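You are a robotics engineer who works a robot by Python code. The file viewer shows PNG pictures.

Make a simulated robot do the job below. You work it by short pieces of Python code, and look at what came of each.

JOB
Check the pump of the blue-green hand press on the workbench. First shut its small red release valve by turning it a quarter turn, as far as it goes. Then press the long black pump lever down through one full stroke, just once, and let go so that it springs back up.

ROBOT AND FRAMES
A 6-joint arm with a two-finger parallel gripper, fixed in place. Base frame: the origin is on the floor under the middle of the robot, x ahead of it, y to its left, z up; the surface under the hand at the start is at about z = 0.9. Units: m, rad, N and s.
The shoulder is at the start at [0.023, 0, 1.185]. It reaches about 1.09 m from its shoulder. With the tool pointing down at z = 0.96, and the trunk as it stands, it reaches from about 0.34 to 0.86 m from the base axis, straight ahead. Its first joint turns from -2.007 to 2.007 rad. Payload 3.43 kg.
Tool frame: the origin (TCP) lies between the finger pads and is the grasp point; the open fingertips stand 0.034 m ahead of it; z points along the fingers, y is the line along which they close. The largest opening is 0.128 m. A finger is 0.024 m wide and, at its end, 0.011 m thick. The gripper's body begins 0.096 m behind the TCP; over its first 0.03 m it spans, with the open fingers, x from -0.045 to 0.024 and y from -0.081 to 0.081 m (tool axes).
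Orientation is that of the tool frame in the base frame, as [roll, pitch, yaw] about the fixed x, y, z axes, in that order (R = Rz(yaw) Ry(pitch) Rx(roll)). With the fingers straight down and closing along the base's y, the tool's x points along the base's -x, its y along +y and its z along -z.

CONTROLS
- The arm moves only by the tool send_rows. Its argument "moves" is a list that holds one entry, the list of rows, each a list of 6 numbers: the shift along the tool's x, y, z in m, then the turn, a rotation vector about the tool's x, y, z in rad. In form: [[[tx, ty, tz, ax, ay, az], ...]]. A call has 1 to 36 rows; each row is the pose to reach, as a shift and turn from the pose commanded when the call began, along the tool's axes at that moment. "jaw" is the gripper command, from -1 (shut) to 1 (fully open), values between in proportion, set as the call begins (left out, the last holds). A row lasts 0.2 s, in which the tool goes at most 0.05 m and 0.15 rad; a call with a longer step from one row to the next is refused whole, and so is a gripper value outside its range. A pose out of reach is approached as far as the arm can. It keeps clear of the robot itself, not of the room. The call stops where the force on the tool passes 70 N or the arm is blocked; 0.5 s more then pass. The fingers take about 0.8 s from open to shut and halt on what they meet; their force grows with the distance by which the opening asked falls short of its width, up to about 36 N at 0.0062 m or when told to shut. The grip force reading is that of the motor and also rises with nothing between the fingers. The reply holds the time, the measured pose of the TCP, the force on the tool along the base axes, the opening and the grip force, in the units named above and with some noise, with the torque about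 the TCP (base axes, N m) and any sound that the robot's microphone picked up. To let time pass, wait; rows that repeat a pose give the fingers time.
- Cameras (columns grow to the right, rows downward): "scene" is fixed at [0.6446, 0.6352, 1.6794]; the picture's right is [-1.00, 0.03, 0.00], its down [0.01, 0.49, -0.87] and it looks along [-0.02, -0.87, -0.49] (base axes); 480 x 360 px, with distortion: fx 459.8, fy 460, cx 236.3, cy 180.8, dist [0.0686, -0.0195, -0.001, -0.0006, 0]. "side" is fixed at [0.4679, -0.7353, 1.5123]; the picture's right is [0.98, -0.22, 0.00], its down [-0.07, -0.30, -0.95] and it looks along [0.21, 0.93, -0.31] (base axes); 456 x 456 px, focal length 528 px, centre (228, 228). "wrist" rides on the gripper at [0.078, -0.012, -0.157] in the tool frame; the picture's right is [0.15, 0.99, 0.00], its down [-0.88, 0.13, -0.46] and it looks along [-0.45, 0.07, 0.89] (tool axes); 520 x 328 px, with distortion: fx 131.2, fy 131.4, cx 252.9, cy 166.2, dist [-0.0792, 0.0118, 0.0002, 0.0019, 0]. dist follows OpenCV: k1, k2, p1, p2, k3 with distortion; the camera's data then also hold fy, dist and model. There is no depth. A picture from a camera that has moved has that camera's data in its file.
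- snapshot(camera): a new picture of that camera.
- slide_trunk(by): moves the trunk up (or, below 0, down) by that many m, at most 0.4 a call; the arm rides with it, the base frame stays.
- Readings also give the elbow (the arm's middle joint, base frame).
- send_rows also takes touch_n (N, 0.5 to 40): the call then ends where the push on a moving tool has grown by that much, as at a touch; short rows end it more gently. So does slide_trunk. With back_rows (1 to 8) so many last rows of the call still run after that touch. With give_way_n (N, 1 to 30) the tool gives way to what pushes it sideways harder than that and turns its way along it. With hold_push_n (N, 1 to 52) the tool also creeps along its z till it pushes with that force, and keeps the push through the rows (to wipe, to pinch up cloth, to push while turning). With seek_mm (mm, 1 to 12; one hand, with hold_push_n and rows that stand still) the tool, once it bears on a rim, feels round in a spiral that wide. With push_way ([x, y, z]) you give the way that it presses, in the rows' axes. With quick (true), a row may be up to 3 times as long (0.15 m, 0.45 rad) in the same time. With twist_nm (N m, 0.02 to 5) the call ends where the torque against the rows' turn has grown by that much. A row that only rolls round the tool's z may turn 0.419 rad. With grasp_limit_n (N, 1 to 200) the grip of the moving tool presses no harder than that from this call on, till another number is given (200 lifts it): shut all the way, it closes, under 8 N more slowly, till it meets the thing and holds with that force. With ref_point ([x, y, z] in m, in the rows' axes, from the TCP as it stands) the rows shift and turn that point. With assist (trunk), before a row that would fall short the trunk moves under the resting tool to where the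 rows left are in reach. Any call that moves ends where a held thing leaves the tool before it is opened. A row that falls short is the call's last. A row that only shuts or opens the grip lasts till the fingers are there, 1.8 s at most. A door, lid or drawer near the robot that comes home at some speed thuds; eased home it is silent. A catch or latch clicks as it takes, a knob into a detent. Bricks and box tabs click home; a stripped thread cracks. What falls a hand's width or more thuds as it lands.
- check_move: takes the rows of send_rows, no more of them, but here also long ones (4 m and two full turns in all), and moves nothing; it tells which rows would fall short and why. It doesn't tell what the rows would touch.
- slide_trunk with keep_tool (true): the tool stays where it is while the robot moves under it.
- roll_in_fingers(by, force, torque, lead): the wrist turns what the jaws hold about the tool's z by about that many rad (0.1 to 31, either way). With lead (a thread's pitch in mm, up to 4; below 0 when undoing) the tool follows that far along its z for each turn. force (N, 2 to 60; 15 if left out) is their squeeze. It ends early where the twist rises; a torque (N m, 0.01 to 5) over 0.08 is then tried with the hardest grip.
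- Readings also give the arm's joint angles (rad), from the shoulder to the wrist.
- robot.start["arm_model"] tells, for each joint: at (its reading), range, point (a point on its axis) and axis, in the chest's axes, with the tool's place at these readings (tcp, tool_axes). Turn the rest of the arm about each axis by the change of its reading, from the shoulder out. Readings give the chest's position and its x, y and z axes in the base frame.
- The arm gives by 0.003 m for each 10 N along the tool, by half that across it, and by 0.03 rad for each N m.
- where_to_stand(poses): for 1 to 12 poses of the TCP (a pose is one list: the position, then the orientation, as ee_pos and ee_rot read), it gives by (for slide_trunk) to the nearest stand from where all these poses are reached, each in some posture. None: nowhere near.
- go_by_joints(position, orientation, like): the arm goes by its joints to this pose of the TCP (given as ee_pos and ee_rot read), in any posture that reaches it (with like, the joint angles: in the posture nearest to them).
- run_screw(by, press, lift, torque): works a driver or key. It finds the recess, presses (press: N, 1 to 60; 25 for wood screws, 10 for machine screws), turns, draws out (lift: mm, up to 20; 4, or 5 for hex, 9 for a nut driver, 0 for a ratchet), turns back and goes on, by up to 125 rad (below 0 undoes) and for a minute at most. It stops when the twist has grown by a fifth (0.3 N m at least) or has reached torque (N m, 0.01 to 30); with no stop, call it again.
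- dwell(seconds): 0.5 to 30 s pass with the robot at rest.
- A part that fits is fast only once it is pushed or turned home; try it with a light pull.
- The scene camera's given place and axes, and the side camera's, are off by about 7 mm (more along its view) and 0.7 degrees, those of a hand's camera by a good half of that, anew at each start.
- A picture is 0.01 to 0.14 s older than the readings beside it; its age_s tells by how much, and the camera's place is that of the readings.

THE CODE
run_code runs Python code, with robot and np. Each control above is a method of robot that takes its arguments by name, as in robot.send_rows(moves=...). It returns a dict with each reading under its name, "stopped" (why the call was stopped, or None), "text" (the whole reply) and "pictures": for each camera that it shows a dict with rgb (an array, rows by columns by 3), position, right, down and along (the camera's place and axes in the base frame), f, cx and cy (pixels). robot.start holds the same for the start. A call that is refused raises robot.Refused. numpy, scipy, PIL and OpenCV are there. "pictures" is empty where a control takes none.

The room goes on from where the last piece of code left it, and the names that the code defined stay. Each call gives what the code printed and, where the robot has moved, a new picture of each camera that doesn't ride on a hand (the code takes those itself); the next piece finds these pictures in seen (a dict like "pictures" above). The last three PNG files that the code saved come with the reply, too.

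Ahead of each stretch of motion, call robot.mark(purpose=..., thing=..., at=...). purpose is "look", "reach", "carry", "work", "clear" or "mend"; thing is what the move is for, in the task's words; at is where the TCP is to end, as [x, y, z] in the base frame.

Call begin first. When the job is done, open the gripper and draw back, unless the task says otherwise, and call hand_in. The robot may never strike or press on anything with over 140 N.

Request:
begin()

```text
The code runs in /workdir/runs/start0.
time_s: 0.0
ee_pos: [0.4927, 0.0256, 1.4528]
ee_rot: [3.141, -0.001, -3.141]
contact_force: [0.1, -0.1, 0.1]
ft_torque: [0.02, 0.0, -0.01]
opening: 0.128
grasp_force: 0.1
joint angles: [-0.054, 0.047, 0.0, 1.377, 0.0, 1.717, 0.054]
elbow: [0.0821, 0.0026, 1.599]
trunk travel left (down, up): [-0.7, 0.09]
chest position: [0.023, 0.0008, 1.1853]
chest axes: [[1.0, -0.0002, 0.0], [0.0002, 1.0, 0.0], [0.0, 0.0, 1.0]]
at 0 s; pictures: scene, side
```

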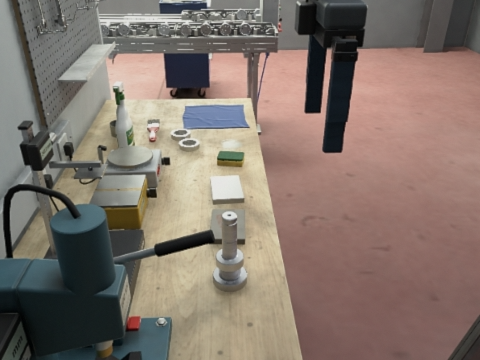

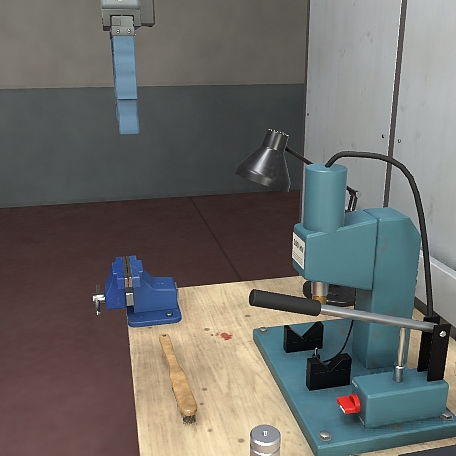

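```python
from PIL import Image
import cv2
print({k:v for k,v in robot.start.items() if k not in('pictures','text')})
P={}
for c in ['scene','side','wrist']:
    r=robot.snapshot(camera=c); P[c]=r['pictures'][c]
    print(c,{k:v for k,v in P[c].items() if k!='rgb'})
    Image.fromarray(P[c]['rgb']).resize((P[c]['rgb'].shape[1]*3,P[c]['rgb'].shape[0]*3),Image.LANCZOS).save(c+'.png')
```

```text
{'stopped': None, 'time_s': 0.0, 'ee_pos': [0.4927, 0.0256, 1.4528], 'ee_rot': [3.141, -0.001, -3.141], 'contact_force': [0.1, -0.1, 0.1], 'ft_torque': [0.02, 0.0, -0.01], 'opening': 0.128, 'grasp_force': 0.1, 'joint angles': [-0.054, 0.047, 0.0, 1.377, 0.0, 1.717, 0.054], 'elbow': [0.0821, 0.0026, 1.599], 'trunk travel left (down, up)': [-0.7, 0.09], 'chest position': [0.023, 0.0008, 1.1853], 'chest axes': [[1.0, -0.0002, 0.0], [0.0002, 1.0, 0.0], [0.0, 0.0, 1.0]], 'arm_model': {'at': [-0.05411, 0.04712, 0.0, 1.37672, -0.00017, 1.71775, 0.05341], 'range': [[-1.95477, 1.95477], [-0.31416, 2.70526], [0.0, 0.0], [0.03491, 2.56563], [-2.86234, 2.86234], [-2.00713, 2.00713], [-3.00197, 3.00197]], 'point': [[0.0, 0.0, -0.0999], [0.0, 0.0, 0.0001], [0.0059, 0.0003, 0.126], [0.0607, 0.0032, 0.4177], [0.1875, 0.0101, 0.478], [0.4696, 0.0254, 0.5198], [0.4696, 0.0254, 0.4498]], 'axis': [[0.0, 0.0, -1.0], [-0.054, 0.9985, 0.0], [0.0, 0.0, 0.0], [-0.054, 0.9985, 0.0], [0.9878, 0.0534, 0.1465], [-0.054, 0.9985, -0.0001], [0.0, -0.0001, -1.0]], 'slides': [False, False, False, False, False, False, False], 'tcp': [0.4696, 0.0253, 0.2688], 'tool_axes': [[-1.0, -0.0007, 0.0], [-0.0007, 1.0, -0.0001], [0.0, -0.0001, -1.0]]}}
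scene {'position': array([0.6446, 0.6352, 1.6794]), 'right': array([-0.9996,  0.0268,  0.    ]), 'down': array([ 0.0131,  0.4884, -0.8725]), 'along': array([-0.0234, -0.8722, -0.4886]), 'f': 459.8, 'cx': 236.3, 'cy': 180.8, 'fy': 460.0, 'dist': array([ 0.0686, -0.0195, -0.001 , -0.0006,  0.    ]), 'model': 'radial', 'age_s': 0.061}
side {'position': array([ 0.4679, -0.7353,  1.5123]), 'right': array([ 0.9753, -0.2209,  0.    ]), 'down': array([-0.0685, -0.3022, -0.9508]), 'along': array([ 0.2101,  0.9273, -0.3098]), 'f': 527.5, 'cx': 228.0, 'cy': 228.0, 'age_s': 0.066}
wrist {'position': array([0.415 , 0.0147, 1.6097]), 'right': array([-1.473e-01,  9.891e-01, -5.000e-04]), 'down': array([0.8803, 0.1314, 0.4557]), 'along': array([ 0.4508,  0.0666, -0.8901]), 'f': 131.2, 'cx': 252.9, 'cy': 166.2, 'fy': 131.4, 'dist': array([-0.0792,  0.0118,  0.0002,  0.0019,  0.    ]), 'model': 'radial', 'age_s': 0.033}
at 0 s; pictures: scene.png, side.png, wrist.png
```

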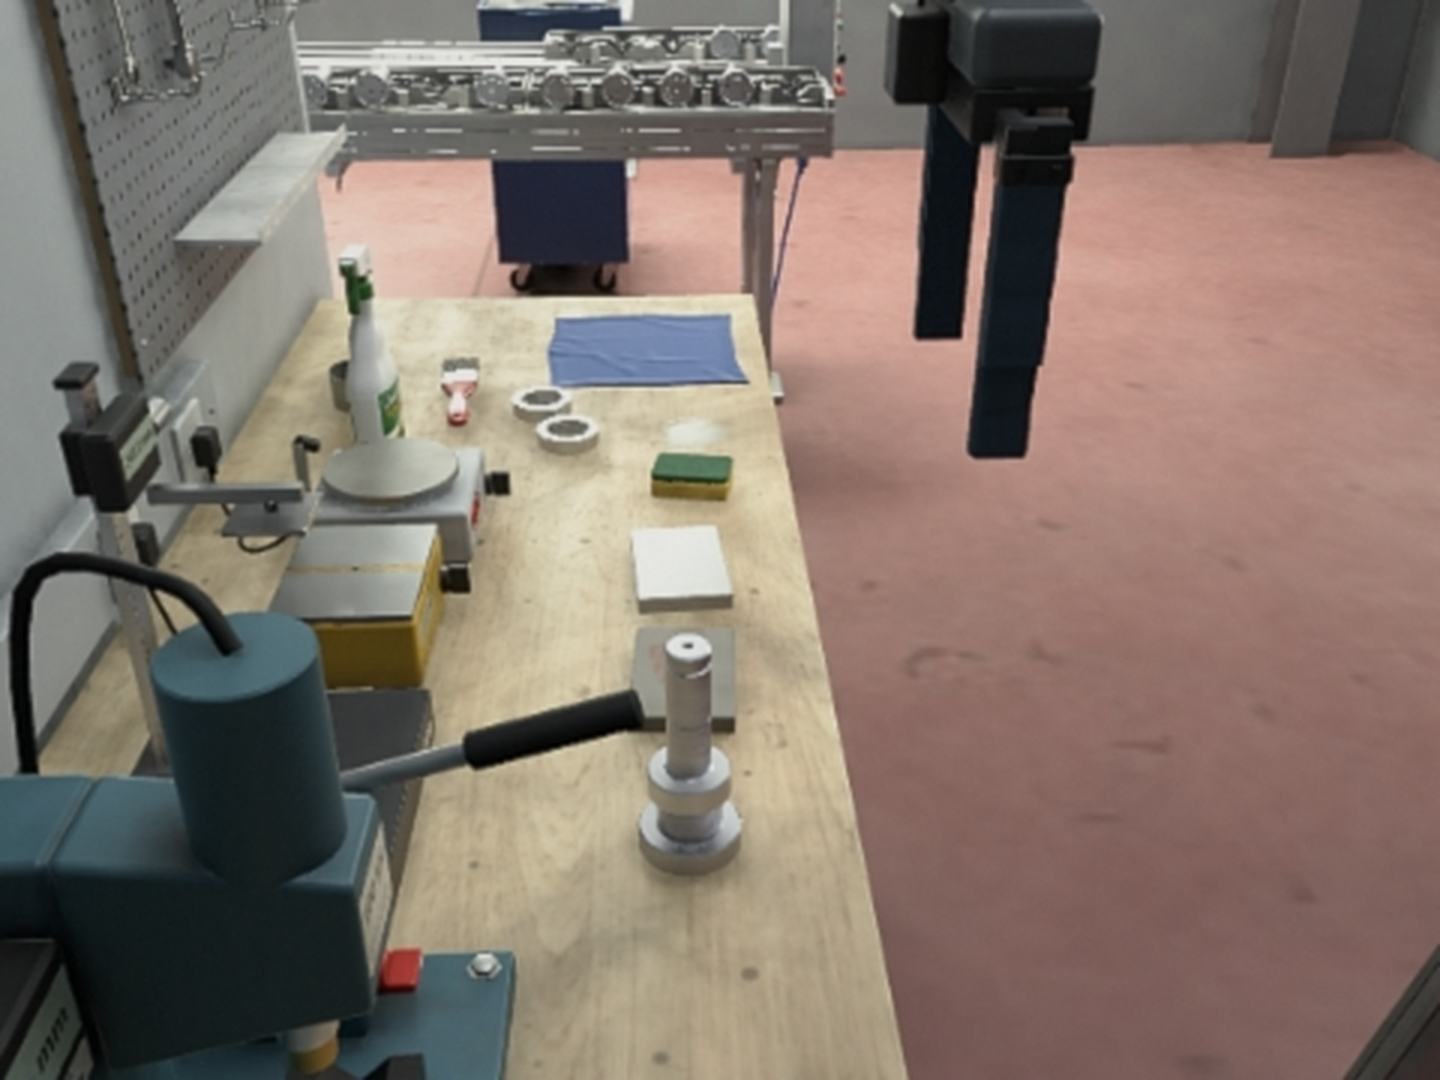

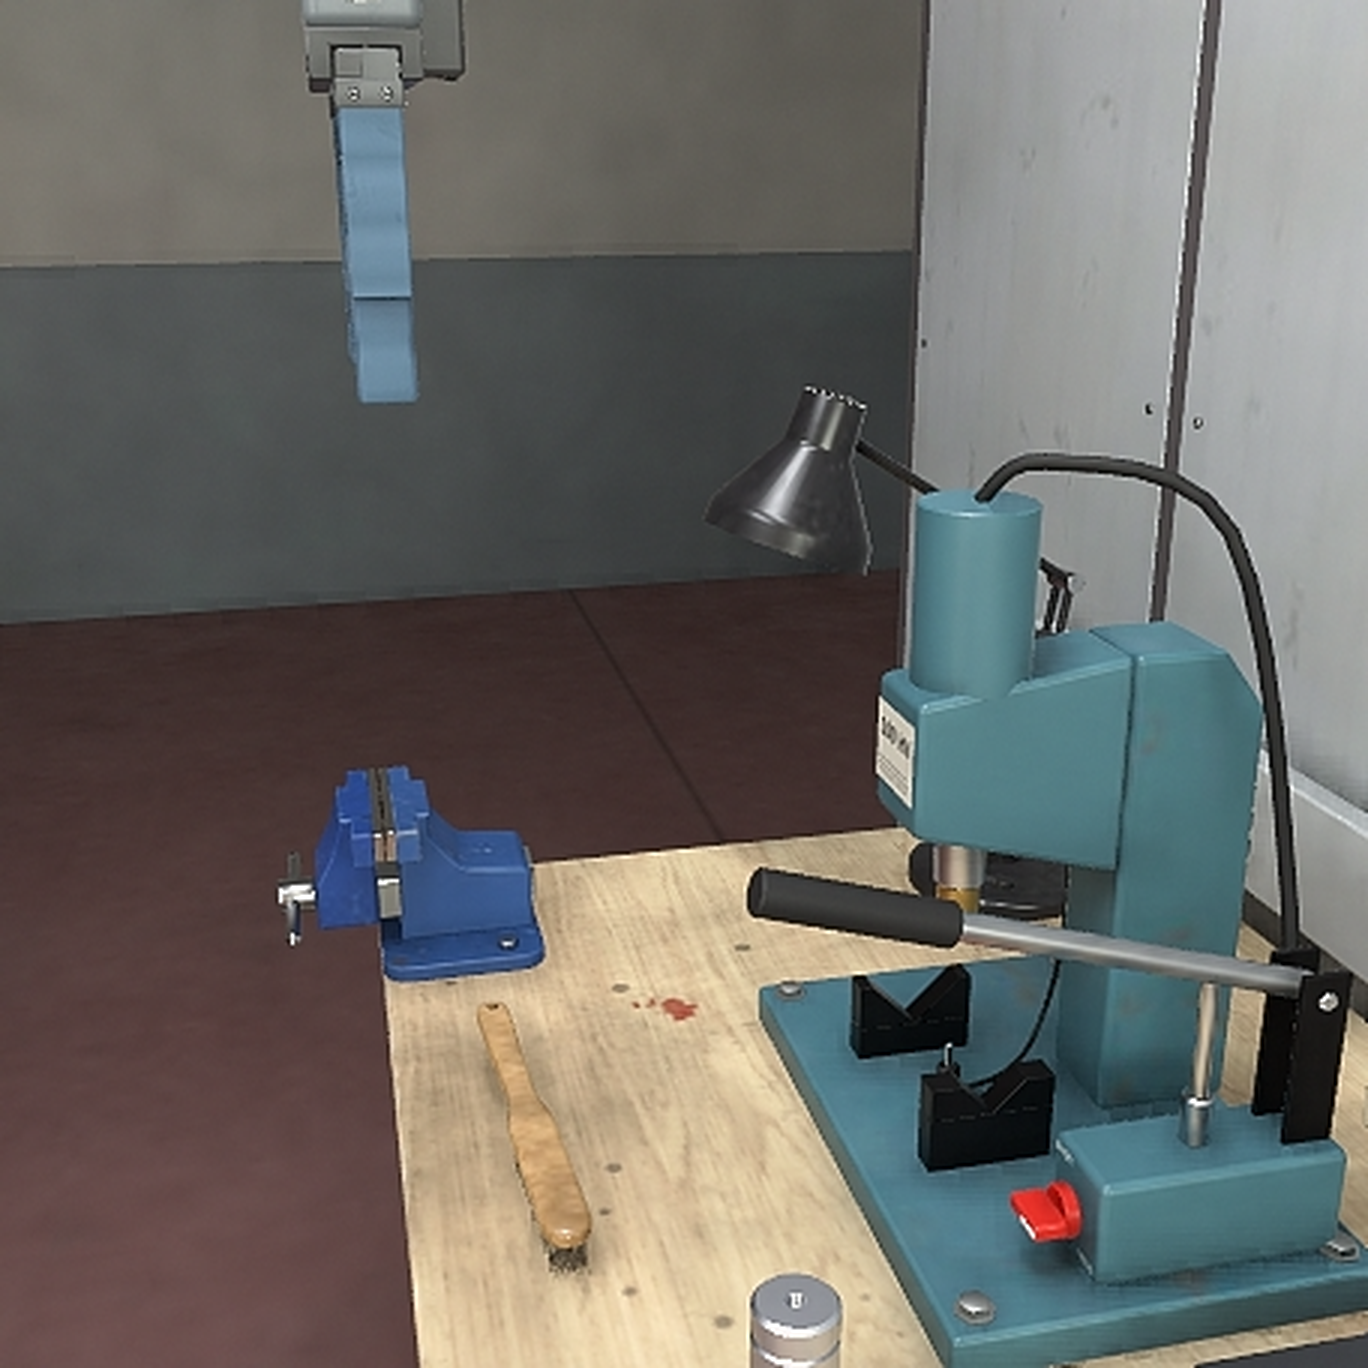

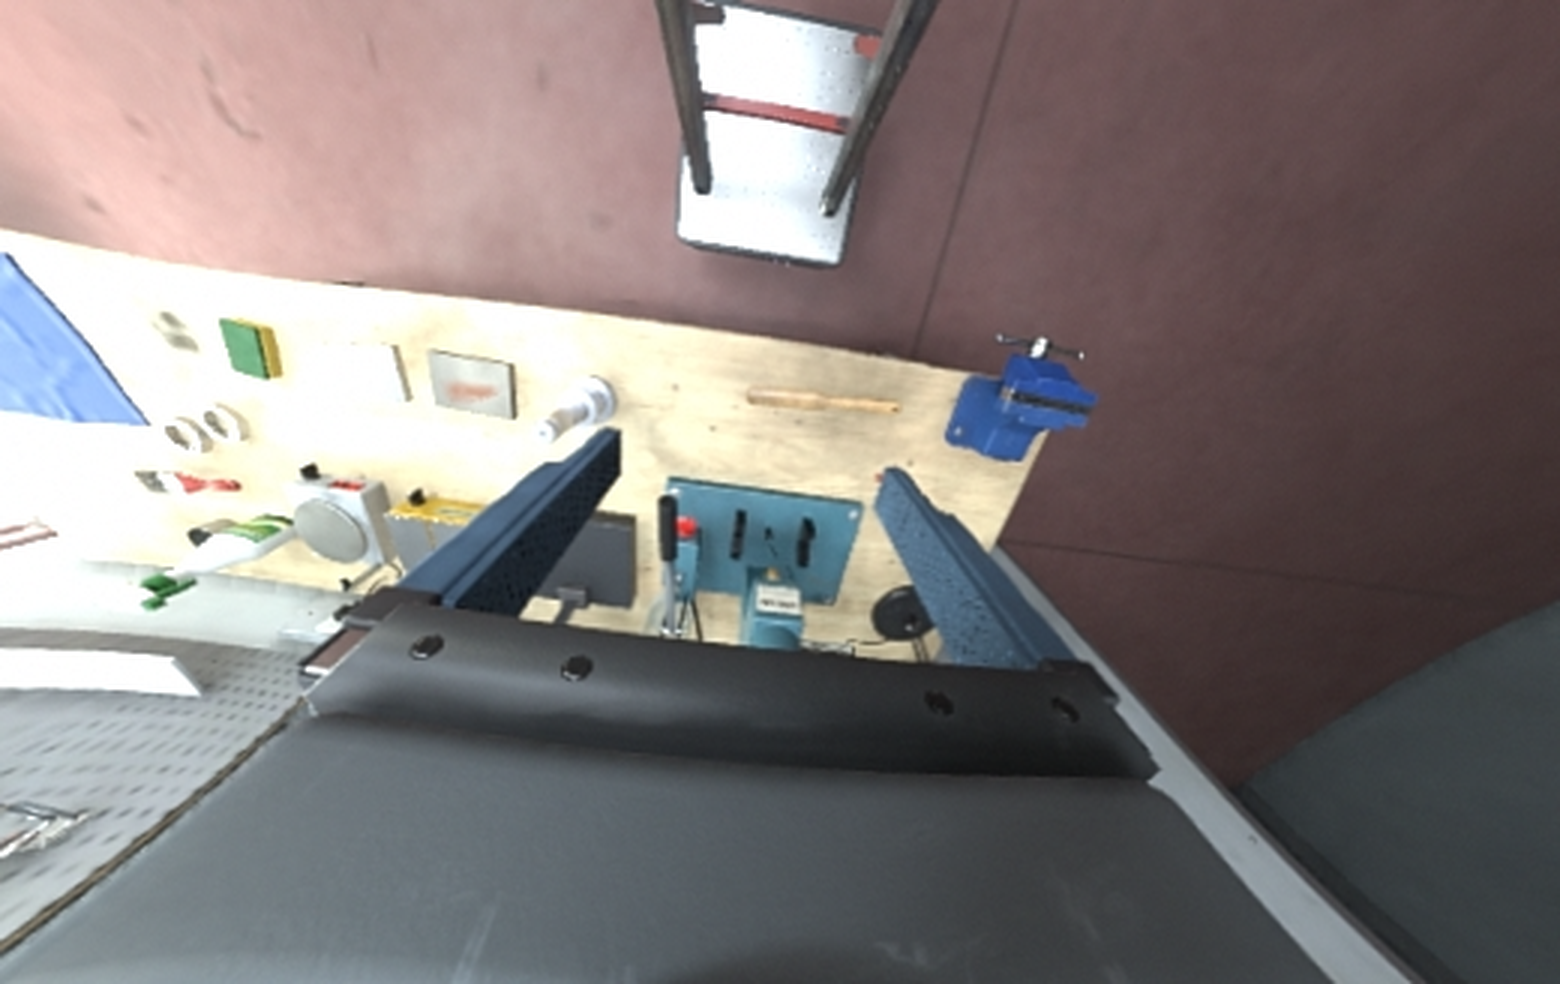

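```python
def avg(c,n=8):
    ims=[]
    for i in range(n):
        p=robot.snapshot(camera=c)['pictures'][c]; ims.append(p['rgb'].astype(float))
    p=dict(p); p['rgb']=np.mean(ims,0).round().astype(np.uint8); return p
for c in P: P[c]=avg(c,6)
def crop(p,x0,y0,x1,y1,s,name,step=10):
    im=Image.fromarray(p['rgb'][y0:y1,x0:x1]).resize(((x1-x0)*s,(y1-y0)*s),Image.BICUBIC)
    a=np.array(im)
    for x in range((x0//step+1)*step,x1,step):
        X=int((x-x0+.5)*s); cv2.line(a,(X,0),(X,8),(255,255,0),1); cv2.putText(a,str(x),(X-12,20),0,.4,(255,255,0),1)
    for y in range((y0//step+1)*step,y1,step):
        Y=int((y-y0+.5)*s); cv2.line(a,(0,Y),(8,Y),(255,255,0),1); cv2.putText(a,str(y),(10,Y+4),0,.4,(255,255,0),1)
    Image.fromarray(a).save(name); return a
crop(P['side'],310,370,390,456,12,'a.png')
crop(P['scene'],105,295,185,360,12,'b.png')
crop(P['wrist'],205,150,295,220,12,'c.png')
```

```text
at 0 s; pictures: a.png, b.png, c.png
```

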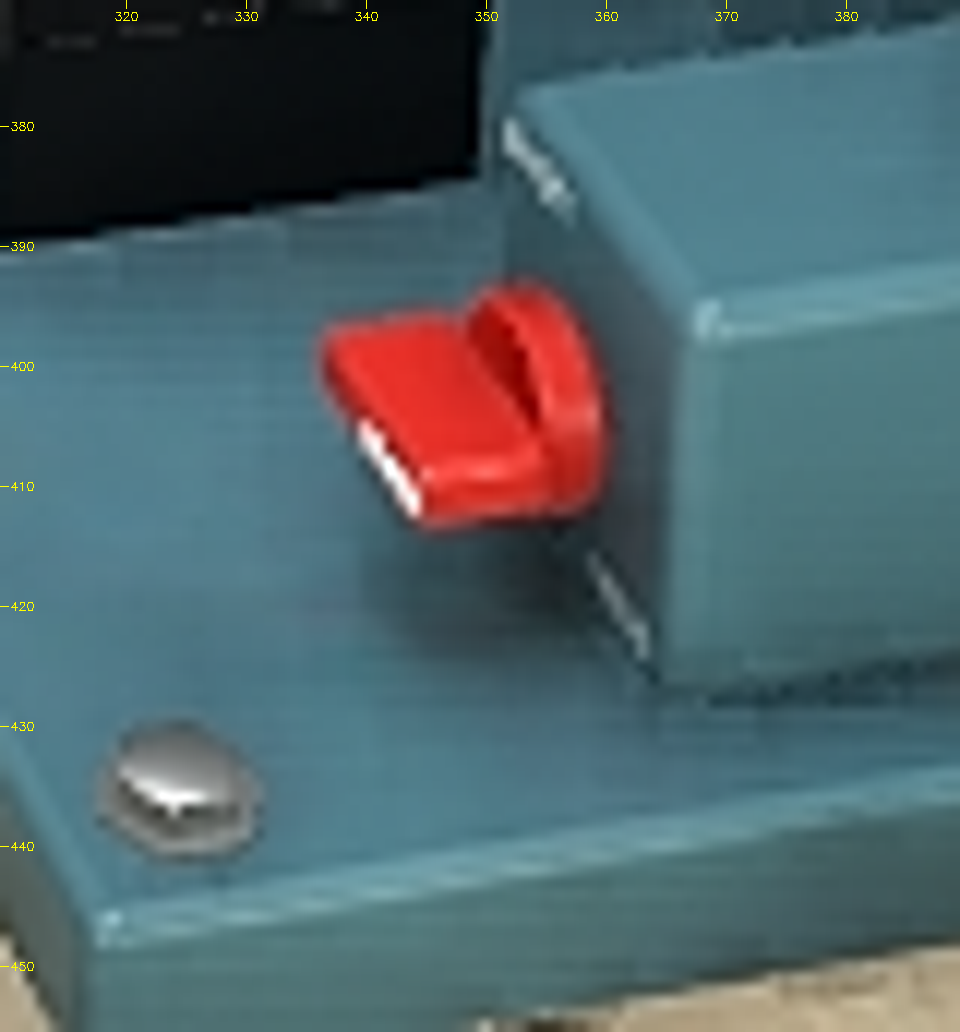

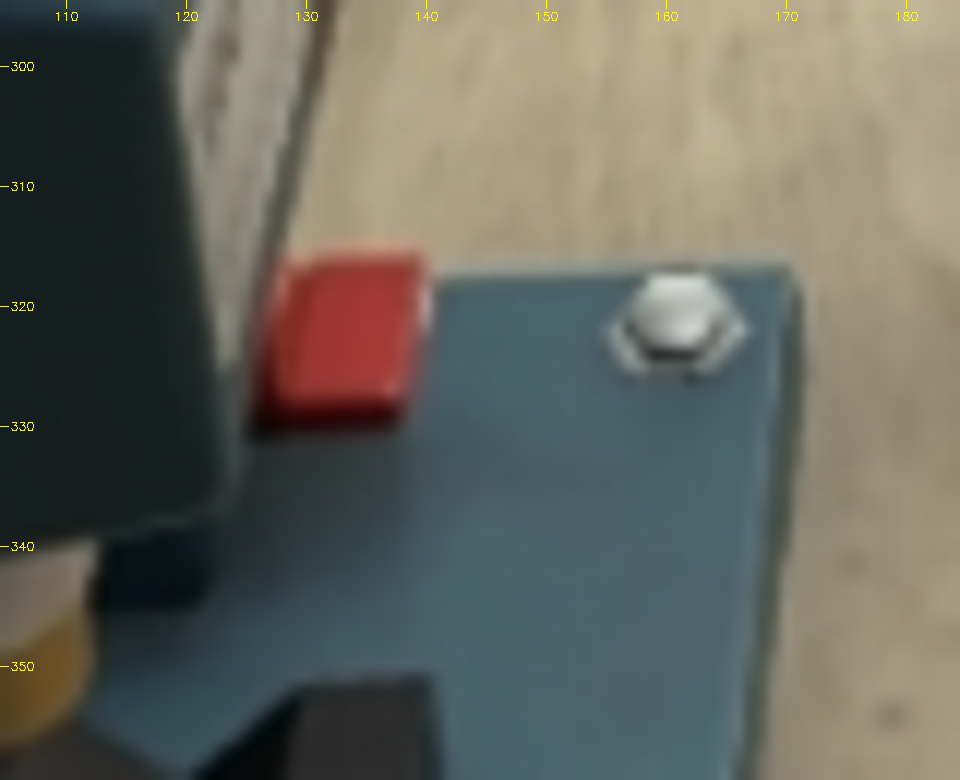

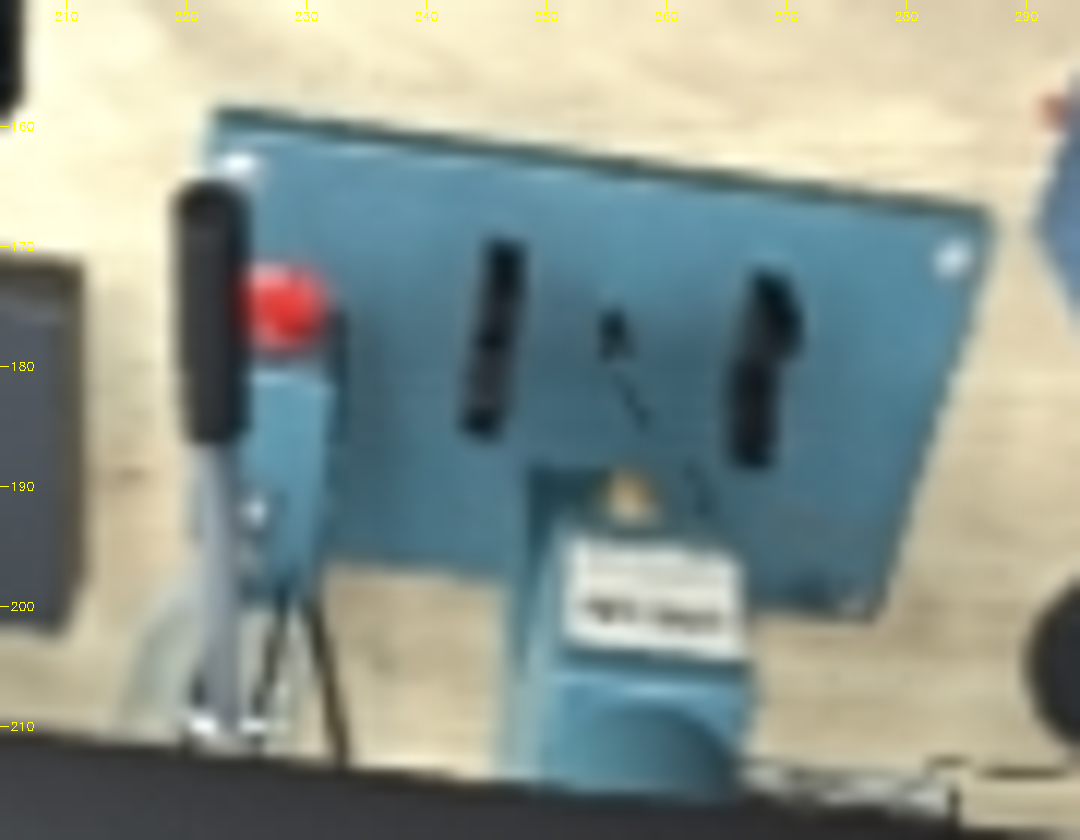

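```python
crop(P['side'],240,275,456,456,6,'a.png')
crop(P['scene'],100,195,260,300,8,'b.png')
crop(P['wrist'],160,110,240,170,12,'c.png')
```

```text
at 0 s; pictures: a.png, b.png, c.png
```

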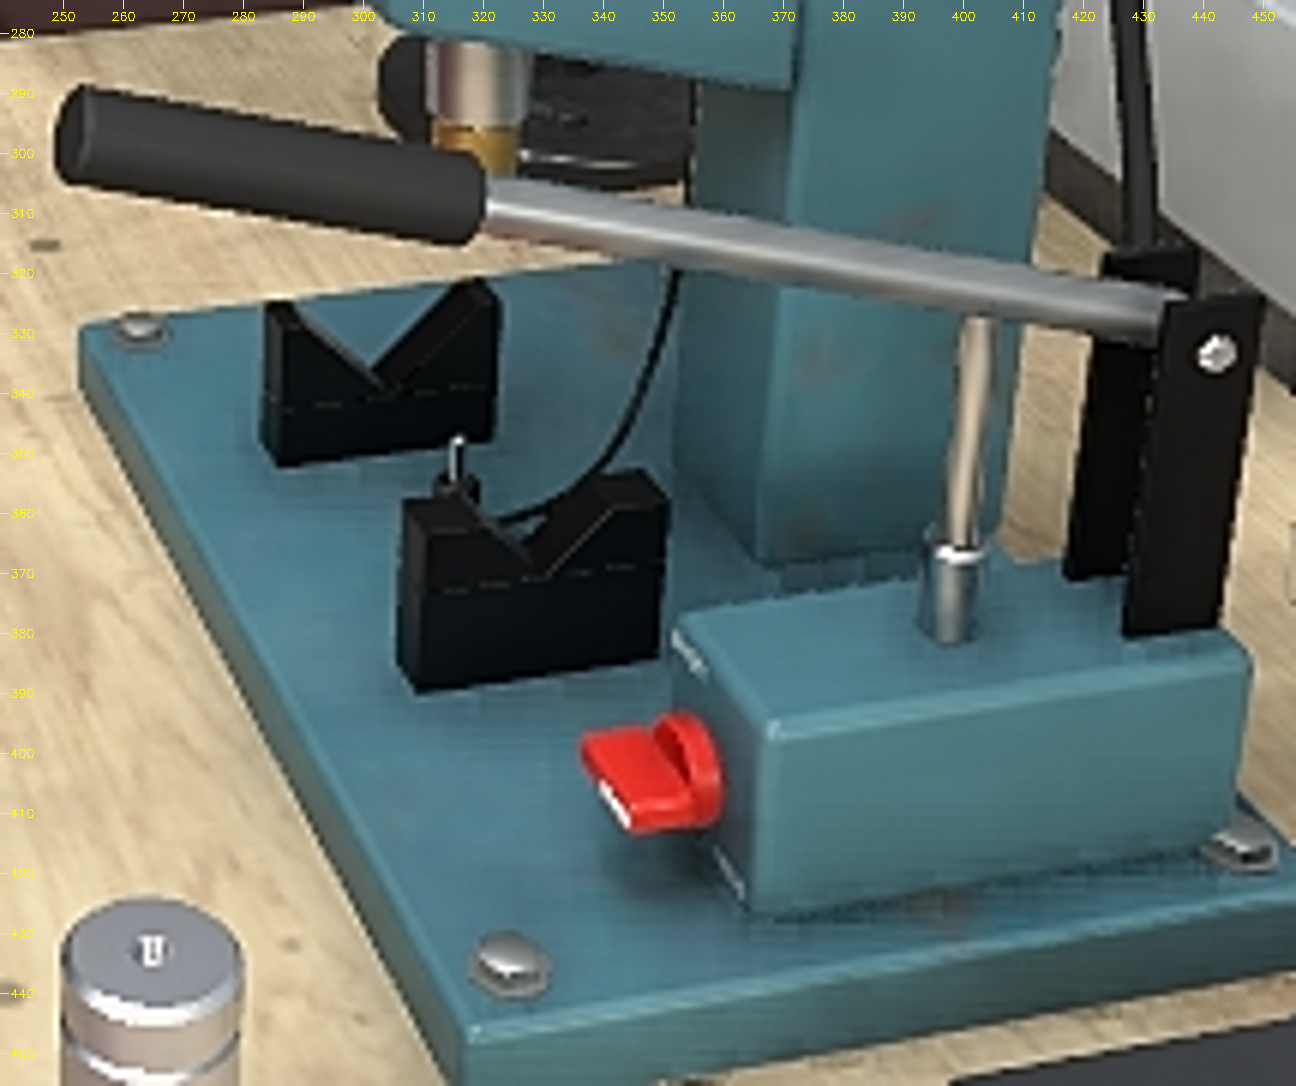

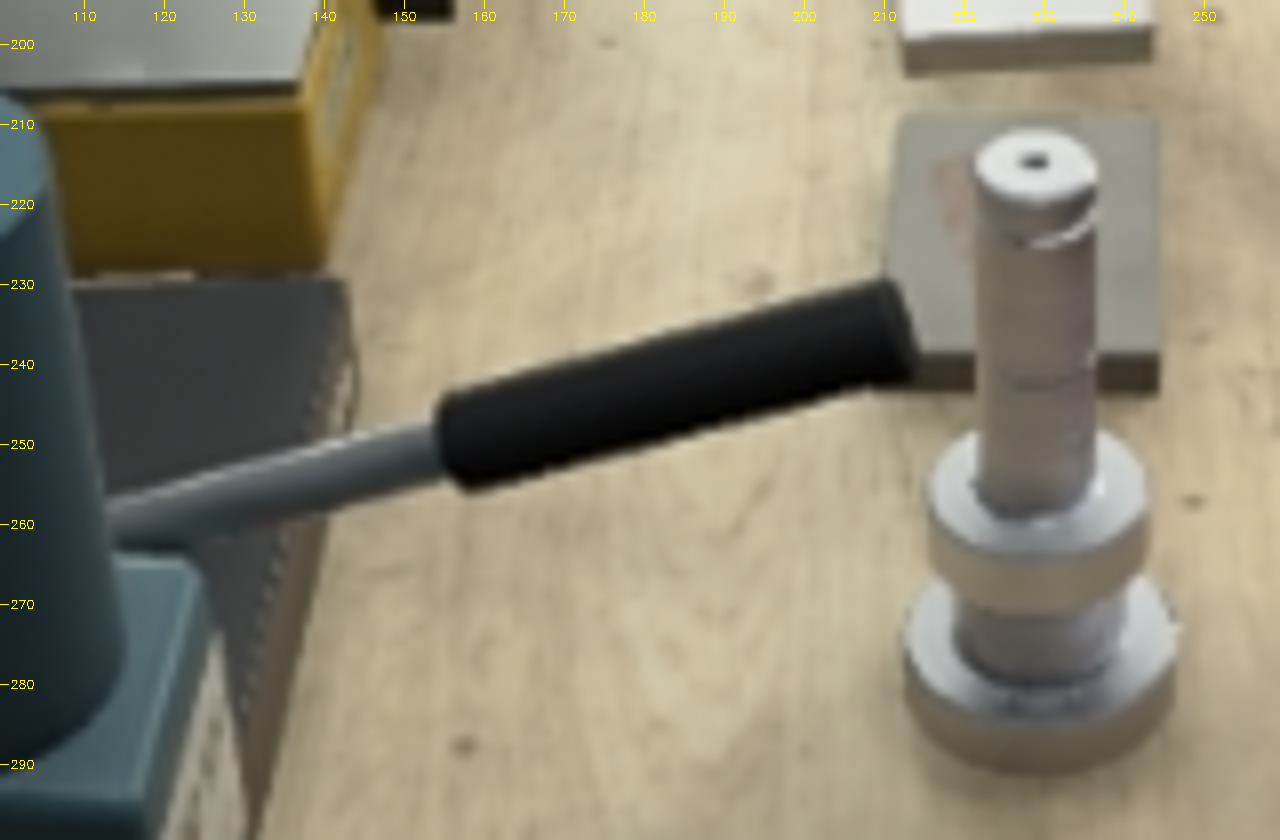

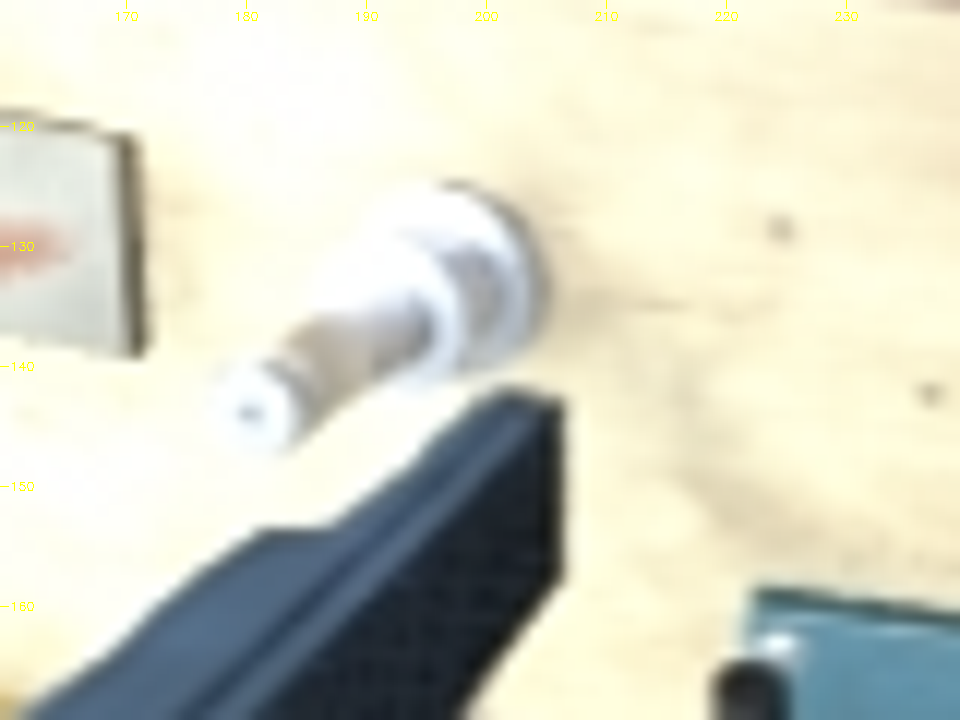

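```python
from scipy.spatial.transform import Rotation as Rot
from scipy.optimize import least_squares
def KD(p):
    K=np.array([[p['f'],0,p['cx']],[0,p.get('fy',p['f']),p['cy']],[0,0,1.]]); return K,np.array(p.get('dist',np.zeros(5)),float)
def RC(p):
    M=np.array([p['right'],p['down'],p['along']]).T
    u,s,vt=np.linalg.svd(M); return u@vt
OFF=0.5 # pixel index -> continuous coordinate
def ray(p,uv):
    K,D=KD(p)
    n=cv2.undistortPointsIter(np.array([[uv]],float)+OFF,K,D,None,None,(3,100,1e-9))[0,0]
    d=RC(p)@np.array([n[0],n[1],1]); return np.array(p['position']),d/np.linalg.norm(d)
def proj(p,X):
    K,D=KD(p); X=np.atleast_2d(X).astype(float)
    Xc=(X-p['position'])@RC(p)
    return cv2.projectPoints(Xc,np.zeros(3),np.zeros(3),K,D)[0][:,0]-OFF
def tri(obs,PP=None):
    PP=PP or P
    A=np.zeros((3,3));b=np.zeros(3)
    for c,uv in obs.items():
        o,d=ray(PP[c],uv); M=(np.eye(3)-np.outer(d,d)); A+=M;b+=M@o
    X=np.linalg.solve(A,b)
    return X,{c:(proj(PP[c],X)[0]-uv).round(1) for c,uv in obs.items()}
def onplane(p,uv,ax,val):
    o,d=ray(p,uv); return o+d*(val-o[ax])/d[ax]
np.set_printoptions(precision=4,suppress=True)
F={
'bolt':dict(side=(324.3,434.2),scene=(161,320.3),wrist=(224,163.3)),
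'shaft':dict(side=(264.8,432.8),scene=(228.8,214.6),wrist=(180.5,143.8)),
'levtip':dict(side=(251.5,296.8),scene=(212,235.7),wrist=(222,166.5)),
'gripend':dict(side=(318.5,307.4),scene=(155.5,249.9),wrist=(222.4,185.5)),
'wingR':dict(side=(344.5,409),scene=(139.7,315.8)),
'wingL':dict(side=(336.3,397.2),scene=(137.7,327.5)),
'platecorner':dict(side=(318,446.5),scene=(170.5,317),wrist=(222,160.5)),
'bolt2':dict(side=(262.8,328.5),wrist=(283.8,171)),
'knot1':dict(side=(209.5,430),scene=(249.5,324),wrist=(224.5,128.6)),
'knot2':dict(side=(240.7,440.3),scene=(219.7,352.3),wrist=(237,142.3)),
}
for k,o in F.items():
    print(k,*tri(o))
    if len(o)==3: print('    2cam',*tri({c:o[c] for c in('side','scene')}))
for s in(-1,1):
  for dx in (-.012,.012):
    X=np.array([0.4927+dx,0.0256+s*0.07,1.4528-.034]); print(s,dx,[proj(P[c],X)[0]*3 for c in P])
```

```text
bolt [ 0.7756 -0.0919  0.9331] {'side': array([2.3, 3.6]), 'scene': array([ 4.8, -1.6]), 'wrist': array([1.1, 1.6])}
    2cam [ 0.78   -0.0839  0.9348] {'side': array([ 3., -1.]), 'scene': array([2.2, 0.8])}
shaft [ 0.6259 -0.2539  1.0944] {'side': array([4.1, 3.5]), 'scene': array([ 4.8, -1.4]), 'wrist': array([1.3, 1.8])}
    2cam [ 0.6304 -0.246   1.0939] {'side': array([ 5.7, -1.3]), 'scene': array([2.9, 0.7])}
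levtip [ 0.6613 -0.0616  1.1741] {'side': array([3.3, 2.5]), 'scene': array([ 4.7, -1.1]), 'wrist': array([0.9, 1.4])}
    2cam [ 0.6643 -0.0536  1.1756] {'side': array([ 3.8, -1. ]), 'scene': array([3. , 0.9])}
gripend [ 0.7686 -0.0601  1.1451] {'side': array([3.7, 1.9]), 'scene': array([ 4.2, -1.2]), 'wrist': array([1.1, 0.8])}
    2cam [ 0.7708 -0.0518  1.1462] {'side': array([ 3. , -1.3]), 'scene': array([2.4, 1.1])}
wingR [ 0.8198 -0.0683  0.9649] {'side': array([ 2.9, -1.1]), 'scene': array([2.2, 0.9])}
wingL [ 0.819  -0.0369  0.9653] {'side': array([ 2.6, -1. ]), 'scene': array([2.2, 0.9])}
platecorner [ 0.7594 -0.1066  0.9266] {'side': array([2.4, 2.7]), 'scene': array([ 3.7, -1.3]), 'wrist': array([1., 1.])}
    2cam [ 0.7625 -0.1002  0.9273] {'side': array([ 2.7, -0.8]), 'scene': array([2. , 0.6])}
bolt2 [0.7665 0.2527 0.9414] {'side': array([-2. ,  1.2]), 'wrist': array([-0.1,  0.9])}
knot1 [ 0.5837 -0.0807  0.951 ] {'side': array([-2.7, 12.3]), 'scene': array([ 5.9, -9.5]), 'wrist': array([4.3, 4.5])}
    2cam [ 0.5954 -0.0544  0.951 ] {'side': array([ 1.4, -0.2]), 'scene': array([1.1, 0.1])}
knot2 [ 0.6512 -0.034   0.8978] {'side': array([1.1, 3.1]), 'scene': array([ 4.3, -1.4]), 'wrist': array([0.8, 1.6])}
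    2cam [ 0.6555 -0.0282  0.8994] {'side': array([ 2.7, -0.5]), 'scene': array([2.2, 0.4])}
-1 -0.012 [array([986.0061, 336.5521]), array([352.5912, 398.2904]), array([622.2791, 423.7117])]
-1 0.012 [array([940.1073, 337.1704]), array([409.731 , 396.5668]), array([622.3612, 467.2894])]
1 -0.012 [array([1051.1857,  452.566 ]), array([344.9618, 360.8293]), array([891.4348, 461.775 ])]
1 0.012 [array([995.9115, 453.3345]), array([392.9594, 359.6169]), array([878.5608, 501.8294])]
at 0 s; pictures: none, as the robot has not moved
```

```python
crop(P['side'],100,85,160,145,14,'a.png')
crop(P['scene'],295,95,365,165,14,'b.png')
crop(P['wrist'],160,125,360,235,7,'c.png')
```

```text
at 0 s; pictures: a.png, b.png, c.png
```

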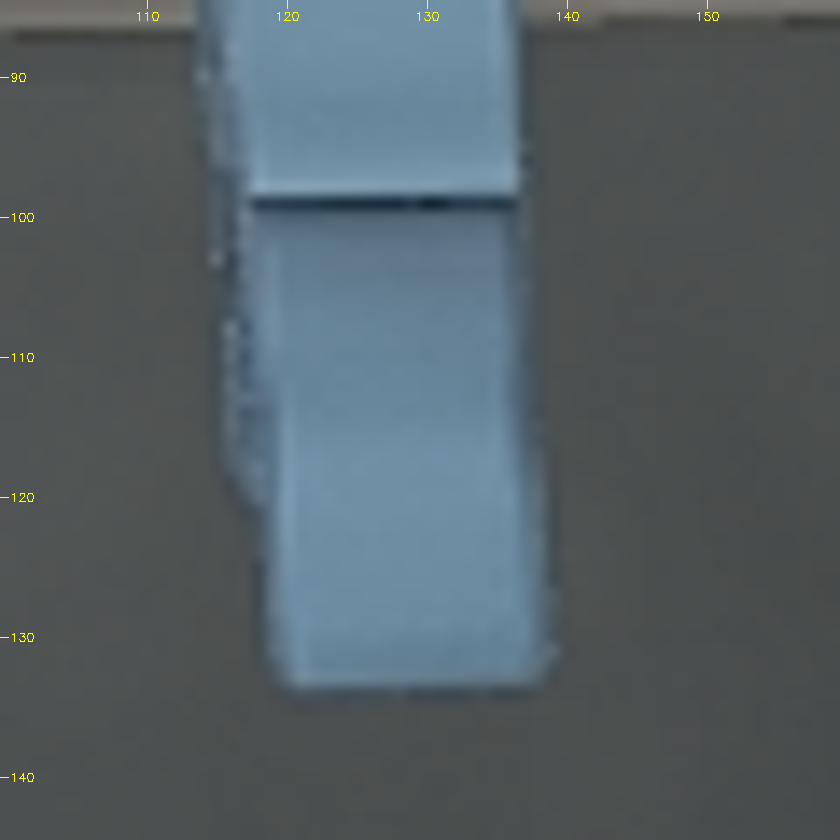

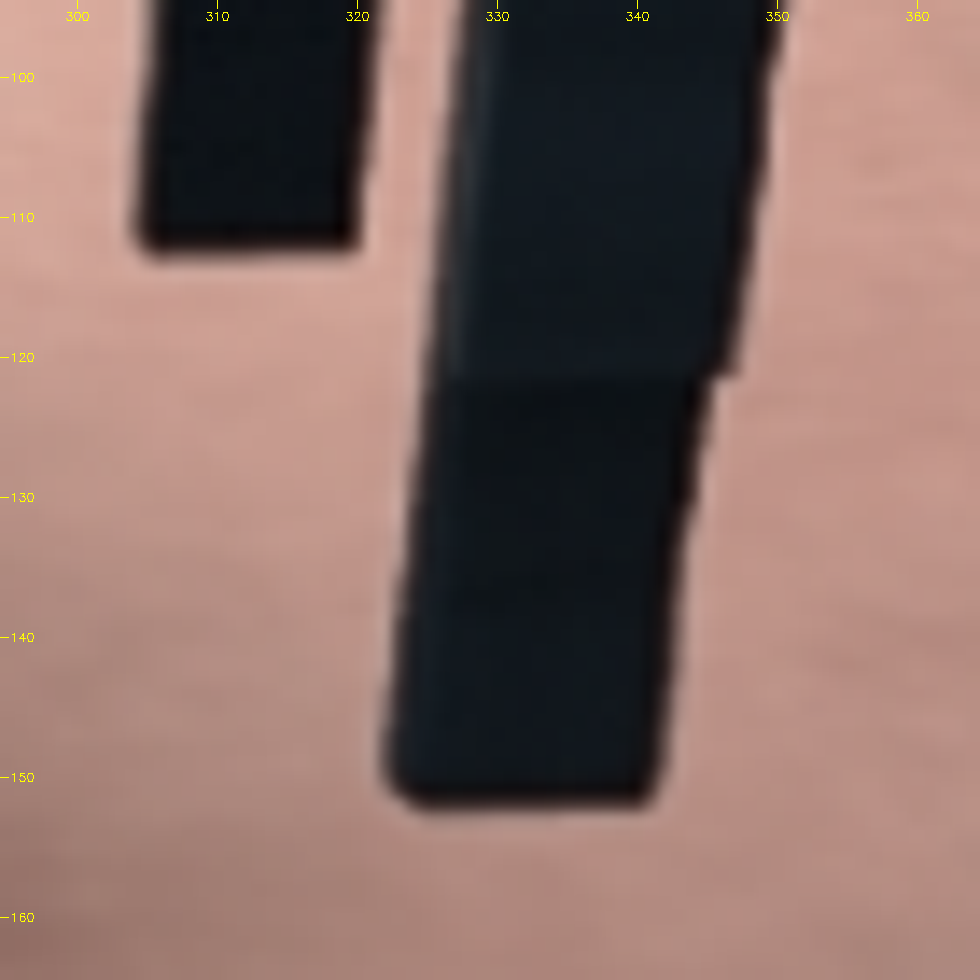

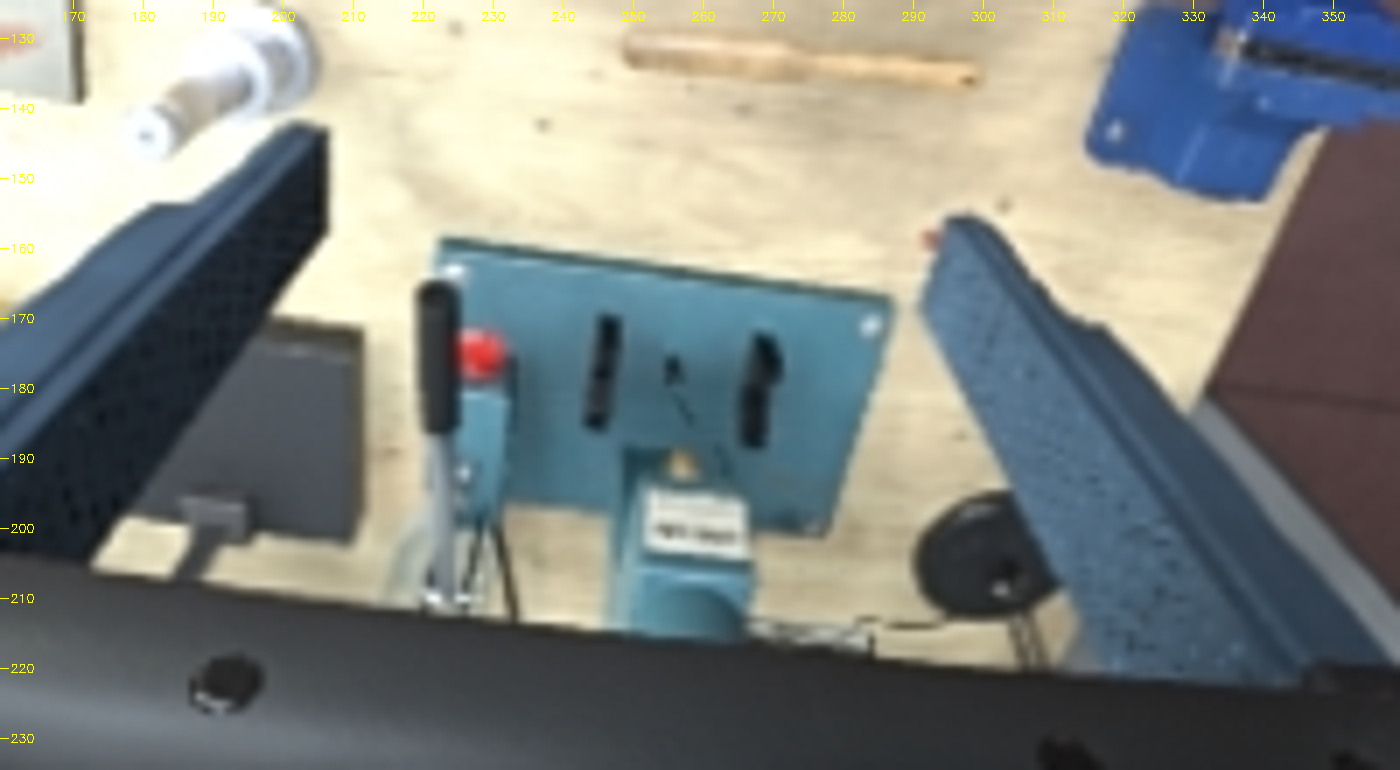

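```python
F['knot1']=dict(scene=(249.5,324),wrist=(224.5,128.6))
F['visebolt']=dict(side=(169,314),wrist=(318.8,143.4))
F['knot3']=dict(side=(206.3,329),wrist=(303.2,153.6))
F['brushhole']=dict(side=(164,335),wrist=(297.3,135.7))
st=robot.start
T0=np.array(st['ee_pos']); R0=Rot.from_euler('xyz',st['ee_rot']).as_matrix()
def tw(v,T=T0,R=R0): return T+R@np.array(v)
KN=[('side',tw([0,-0.074,0.034]),(129,133.6)),
('scene',tw([0,-0.064,0.034]),(312.7,112.6)),
('scene',tw([0,0.074,0.034]),(332.6,152.3)),
('wrist',tw([0.012,-0.064,0.034]),(206.5,142.5)),
('wrist',tw([-0.012,-0.064,0.034]),(206.3,157.7)),
('wrist',tw([0.012,0.064,0.034]),(294.7,155.3)),
('wrist',tw([-0.012,0.064,0.034]),(290.8,168.5))]
def adj(p,x):
    q=dict(p); R=RC(p); R2=R@Rot.from_rotvec(x[3:]).as_matrix()
    q['position']=p['position']+R@x[:3]; q['right'],q['down'],q['along']=R2.T; return q
cams=['scene','side','wrist']
def camof(v): return [c for c in cams if v.startswith(c)][0]
def BA(P,F,KN,extra=None):
    names=list(F)
    x0=np.concatenate([np.zeros(18)]+[tri(F[k],P)[0] for k in names])
    def res(x):
        Q={v:adj(P[v],x[6*cams.index(camof(v)):][:6]) for v in P}
        r=[]
        for i,c in enumerate(cams):
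            s=0.6 if c=='wrist' else 1
            r+=list(x[6*i:6*i+6]/(s*np.array([.004,.004,.007,.007,.007,.007])))
        X={k:x[18+3*j:21+3*j] for j,k in enumerate(names)}
        for k in names:
            for v,uv in F[k].items(): r+=list((proj(Q[v],X[k])[0]-uv)/0.6)
        for v,Y,uv in KN: r+=list((proj(Q[v],Y)[0]-uv)/0.8)
        if extra: r+=list(extra(X))
        return np.array(r)
    s=least_squares(res,x0,loss='soft_l1',f_scale=2,x_scale=0.01)
    x=s.x; cov=np.linalg.inv(s.jac.T@s.jac); sd=np.sqrt(np.diag(cov))
    Q={v:adj(P[v],x[6*cams.index(camof(v)):][:6]) for v in P}
    X={k:x[18+3*j:21+3*j] for j,k in enumerate(names)}
    print(x[:18].reshape(3,6))
    for j,k in enumerate(names): print(k,X[k],sd[18+3*j:21+3*j],{v:(proj(Q[v],X[k])[0]-uv).round(1).tolist() for v,uv in F[k].items()})
    print([(v,(proj(Q[v],Y)[0]-uv).round(1).tolist()) for v,Y,uv in KN])
    return Q,X,x[:18].reshape(3,6)
Q,X,cal=BA(P,F,KN,lambda X:[(X['knot1'][2]-X['knot2'][2])/.001,(X['knot1'][2]-X['knot3'][2])/.001,(X['bolt'][2]-X['bolt2'][2])/.001])
```

```text
[[ 0.005  -0.0003  0.0059 -0.0006  0.0132  0.0016]
 [ 0.0007 -0.0022 -0.0049 -0.0057 -0.0049  0.0088]
 [ 0.0019 -0.0034  0.0126 -0.0026  0.0026  0.0011]]
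bolt [ 0.7666 -0.0908  0.9332] [0.003  0.0024 0.0044] {'side': [0.0, -0.0], 'scene': [0.2, -0.2], 'wrist': [0.3, 0.5]}
shaft [ 0.618  -0.25    1.0928] [0.0019 0.0026 0.003 ] {'side': [0.0, -0.0], 'scene': [0.0, 0.1], 'wrist': [-0.2, 0.0]}
levtip [ 0.6533 -0.059   1.1741] [0.0017 0.002  0.0023] {'side': [0.1, 0.0], 'scene': [0.2, 0.0], 'wrist': [0.1, 0.3]}
gripend [ 0.7592 -0.0595  1.1442] [0.0024 0.0022 0.0027] {'side': [-0.1, 0.0], 'scene': [-0.1, -0.0], 'wrist': [0.0, -0.1]}
wingR [ 0.8066 -0.0755  0.963 ] [0.0031 0.0025 0.0042] {'side': [0.1, -0.0], 'scene': [0.1, 0.1]}
wingL [ 0.806  -0.0441  0.9633] [0.0031 0.0024 0.0042] {'side': [0.1, -0.0], 'scene': [0.1, 0.0]}
platecorner [ 0.7495 -0.1065  0.9257] [0.0029 0.0025 0.0045] {'side': [-0.2, 0.0], 'scene': [-0.4, -0.1], 'wrist': [-0.1, -0.4]}
bolt2 [0.7658 0.2582 0.9335] [0.0034 0.0041 0.0045] {'side': [-0.1, 0.4], 'wrist': [0.4, 0.5]}
knot1 [ 0.5764 -0.1066  0.8976] [0.0025 0.0029 0.0047] {'scene': [-0.1, 0.0], 'wrist': [0.0, -0.2]}
knot2 [ 0.6428 -0.0329  0.8976] [0.0024 0.0023 0.0046] {'side': [0.0, 0.0], 'scene': [0.0, -0.0], 'wrist': [0.1, 0.0]}
visebolt [0.5746 0.4087 0.9173] [0.0029 0.0067 0.0062] {'side': [0.0, -0.0], 'wrist': [0.0, -0.1]}
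knot3 [0.6547 0.3507 0.8975] [0.003  0.0045 0.0048] {'side': [-0.1, -0.0], 'wrist': [-0.1, 0.3]}
brushhole [0.5485 0.2688 0.9416] [0.0024 0.005  0.0053] {'side': [-0.0, 0.0], 'wrist': [-0.0, 0.1]}
[('side', [0.2, -0.4]), ('scene', [0.1, 0.5]), ('scene', [0.0, -0.4]), ('wrist', [0.3, -0.2]), ('wrist', [0.6, -0.1]), ('wrist', [-0.2, -0.8]), ('wrist', [-0.7, 0.2])]
at 0 s; pictures: none, as the robot has not moved
```

```python
S=Q['side']
for n,uv,ax,val in [('wing root top R',(355,407.8),1,-.0755),('wing bottom front R',(344.5,413.5),1,-.0755),('wing bot root R',(354.5,412.5),1,-.0755),
 ('pivot',(442.3,333.3),1,-.0595-.02),('pivot2',(436,328),1,-.0595),('block bottom corner',(365.5,427.5),2,.926),('disc top',(352,393),1,-.0595),
 ('plunger top',(402,326),1,-.0595),('plunger base',(397.5,380),1,-.0595),('vblock',(309,390),2,.926),('vblock2',(349,384),2,.926),
 ('brush near end',(189,408),2,.945),('brush bristle',(189,422),2,.898),('bench edge',(137,430),2,.898),('bench edge',(129,335),2,.898)]:
    print(n,onplane(S,uv,ax,val))
bc=onplane(S,(365.5,427.5),2,.926)
for n,uv in [('lab1a',(352,380)),('lab1b',(357,387)),('lab2a',(359,416)),('lab2b',(363.5,423.5)),('topR',(368,395.5)),('topL',(351.5,377.5))]:
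    print(n,onplane(S,uv,0,bc[0]))
print(onplane(Q['wrist'],(249,132),2,.945), onplane(Q['wrist'],(258,129),2,.945),onplane(Q['wrist'],(258,135),2,.945))
print(robot.check_move.__doc__, robot.where_to_stand.__doc__)
```

```text
wing root top R [ 0.8249 -0.0755  0.9619]
wing bottom front R [ 0.807  -0.0755  0.954 ]
wing bot root R [ 0.8247 -0.0755  0.9528]
pivot [ 0.9663 -0.0795  1.0827]
pivot2 [ 0.9682 -0.0595  1.0812]
block bottom corner [ 0.8424 -0.0833  0.926 ]
disc top [ 0.826  -0.0595  0.979 ]
plunger top [ 0.9052 -0.0595  1.0932]
plunger base [ 0.9075 -0.0595  0.991 ]
vblock [0.7888 0.0342 0.926 ]
vblock2 [0.8679 0.0342 0.926 ]
brush near end [0.5632 0.0092 0.945 ]
brush bristle [0.5652 0.0326 0.898 ]
bench edge [0.4745 0.0328 0.898 ]
bench edge [0.4759 0.3645 0.898 ]
lab1a [ 0.8424 -0.0248  0.9782]
lab1b [ 0.8424 -0.0442  0.9774]
lab2a [ 0.8424 -0.0589  0.9301]
lab2b [ 0.8424 -0.0758  0.9281]
topR [ 0.8424 -0.0824  0.9876]
topL [ 0.8424 -0.0223  0.9816]
[0.5661 0.0236 0.945 ] [0.545  0.0653 0.945 ] [0.5745 0.0702 0.945 ]
None None
at 0 s; pictures: none, as the robot has not moved
```

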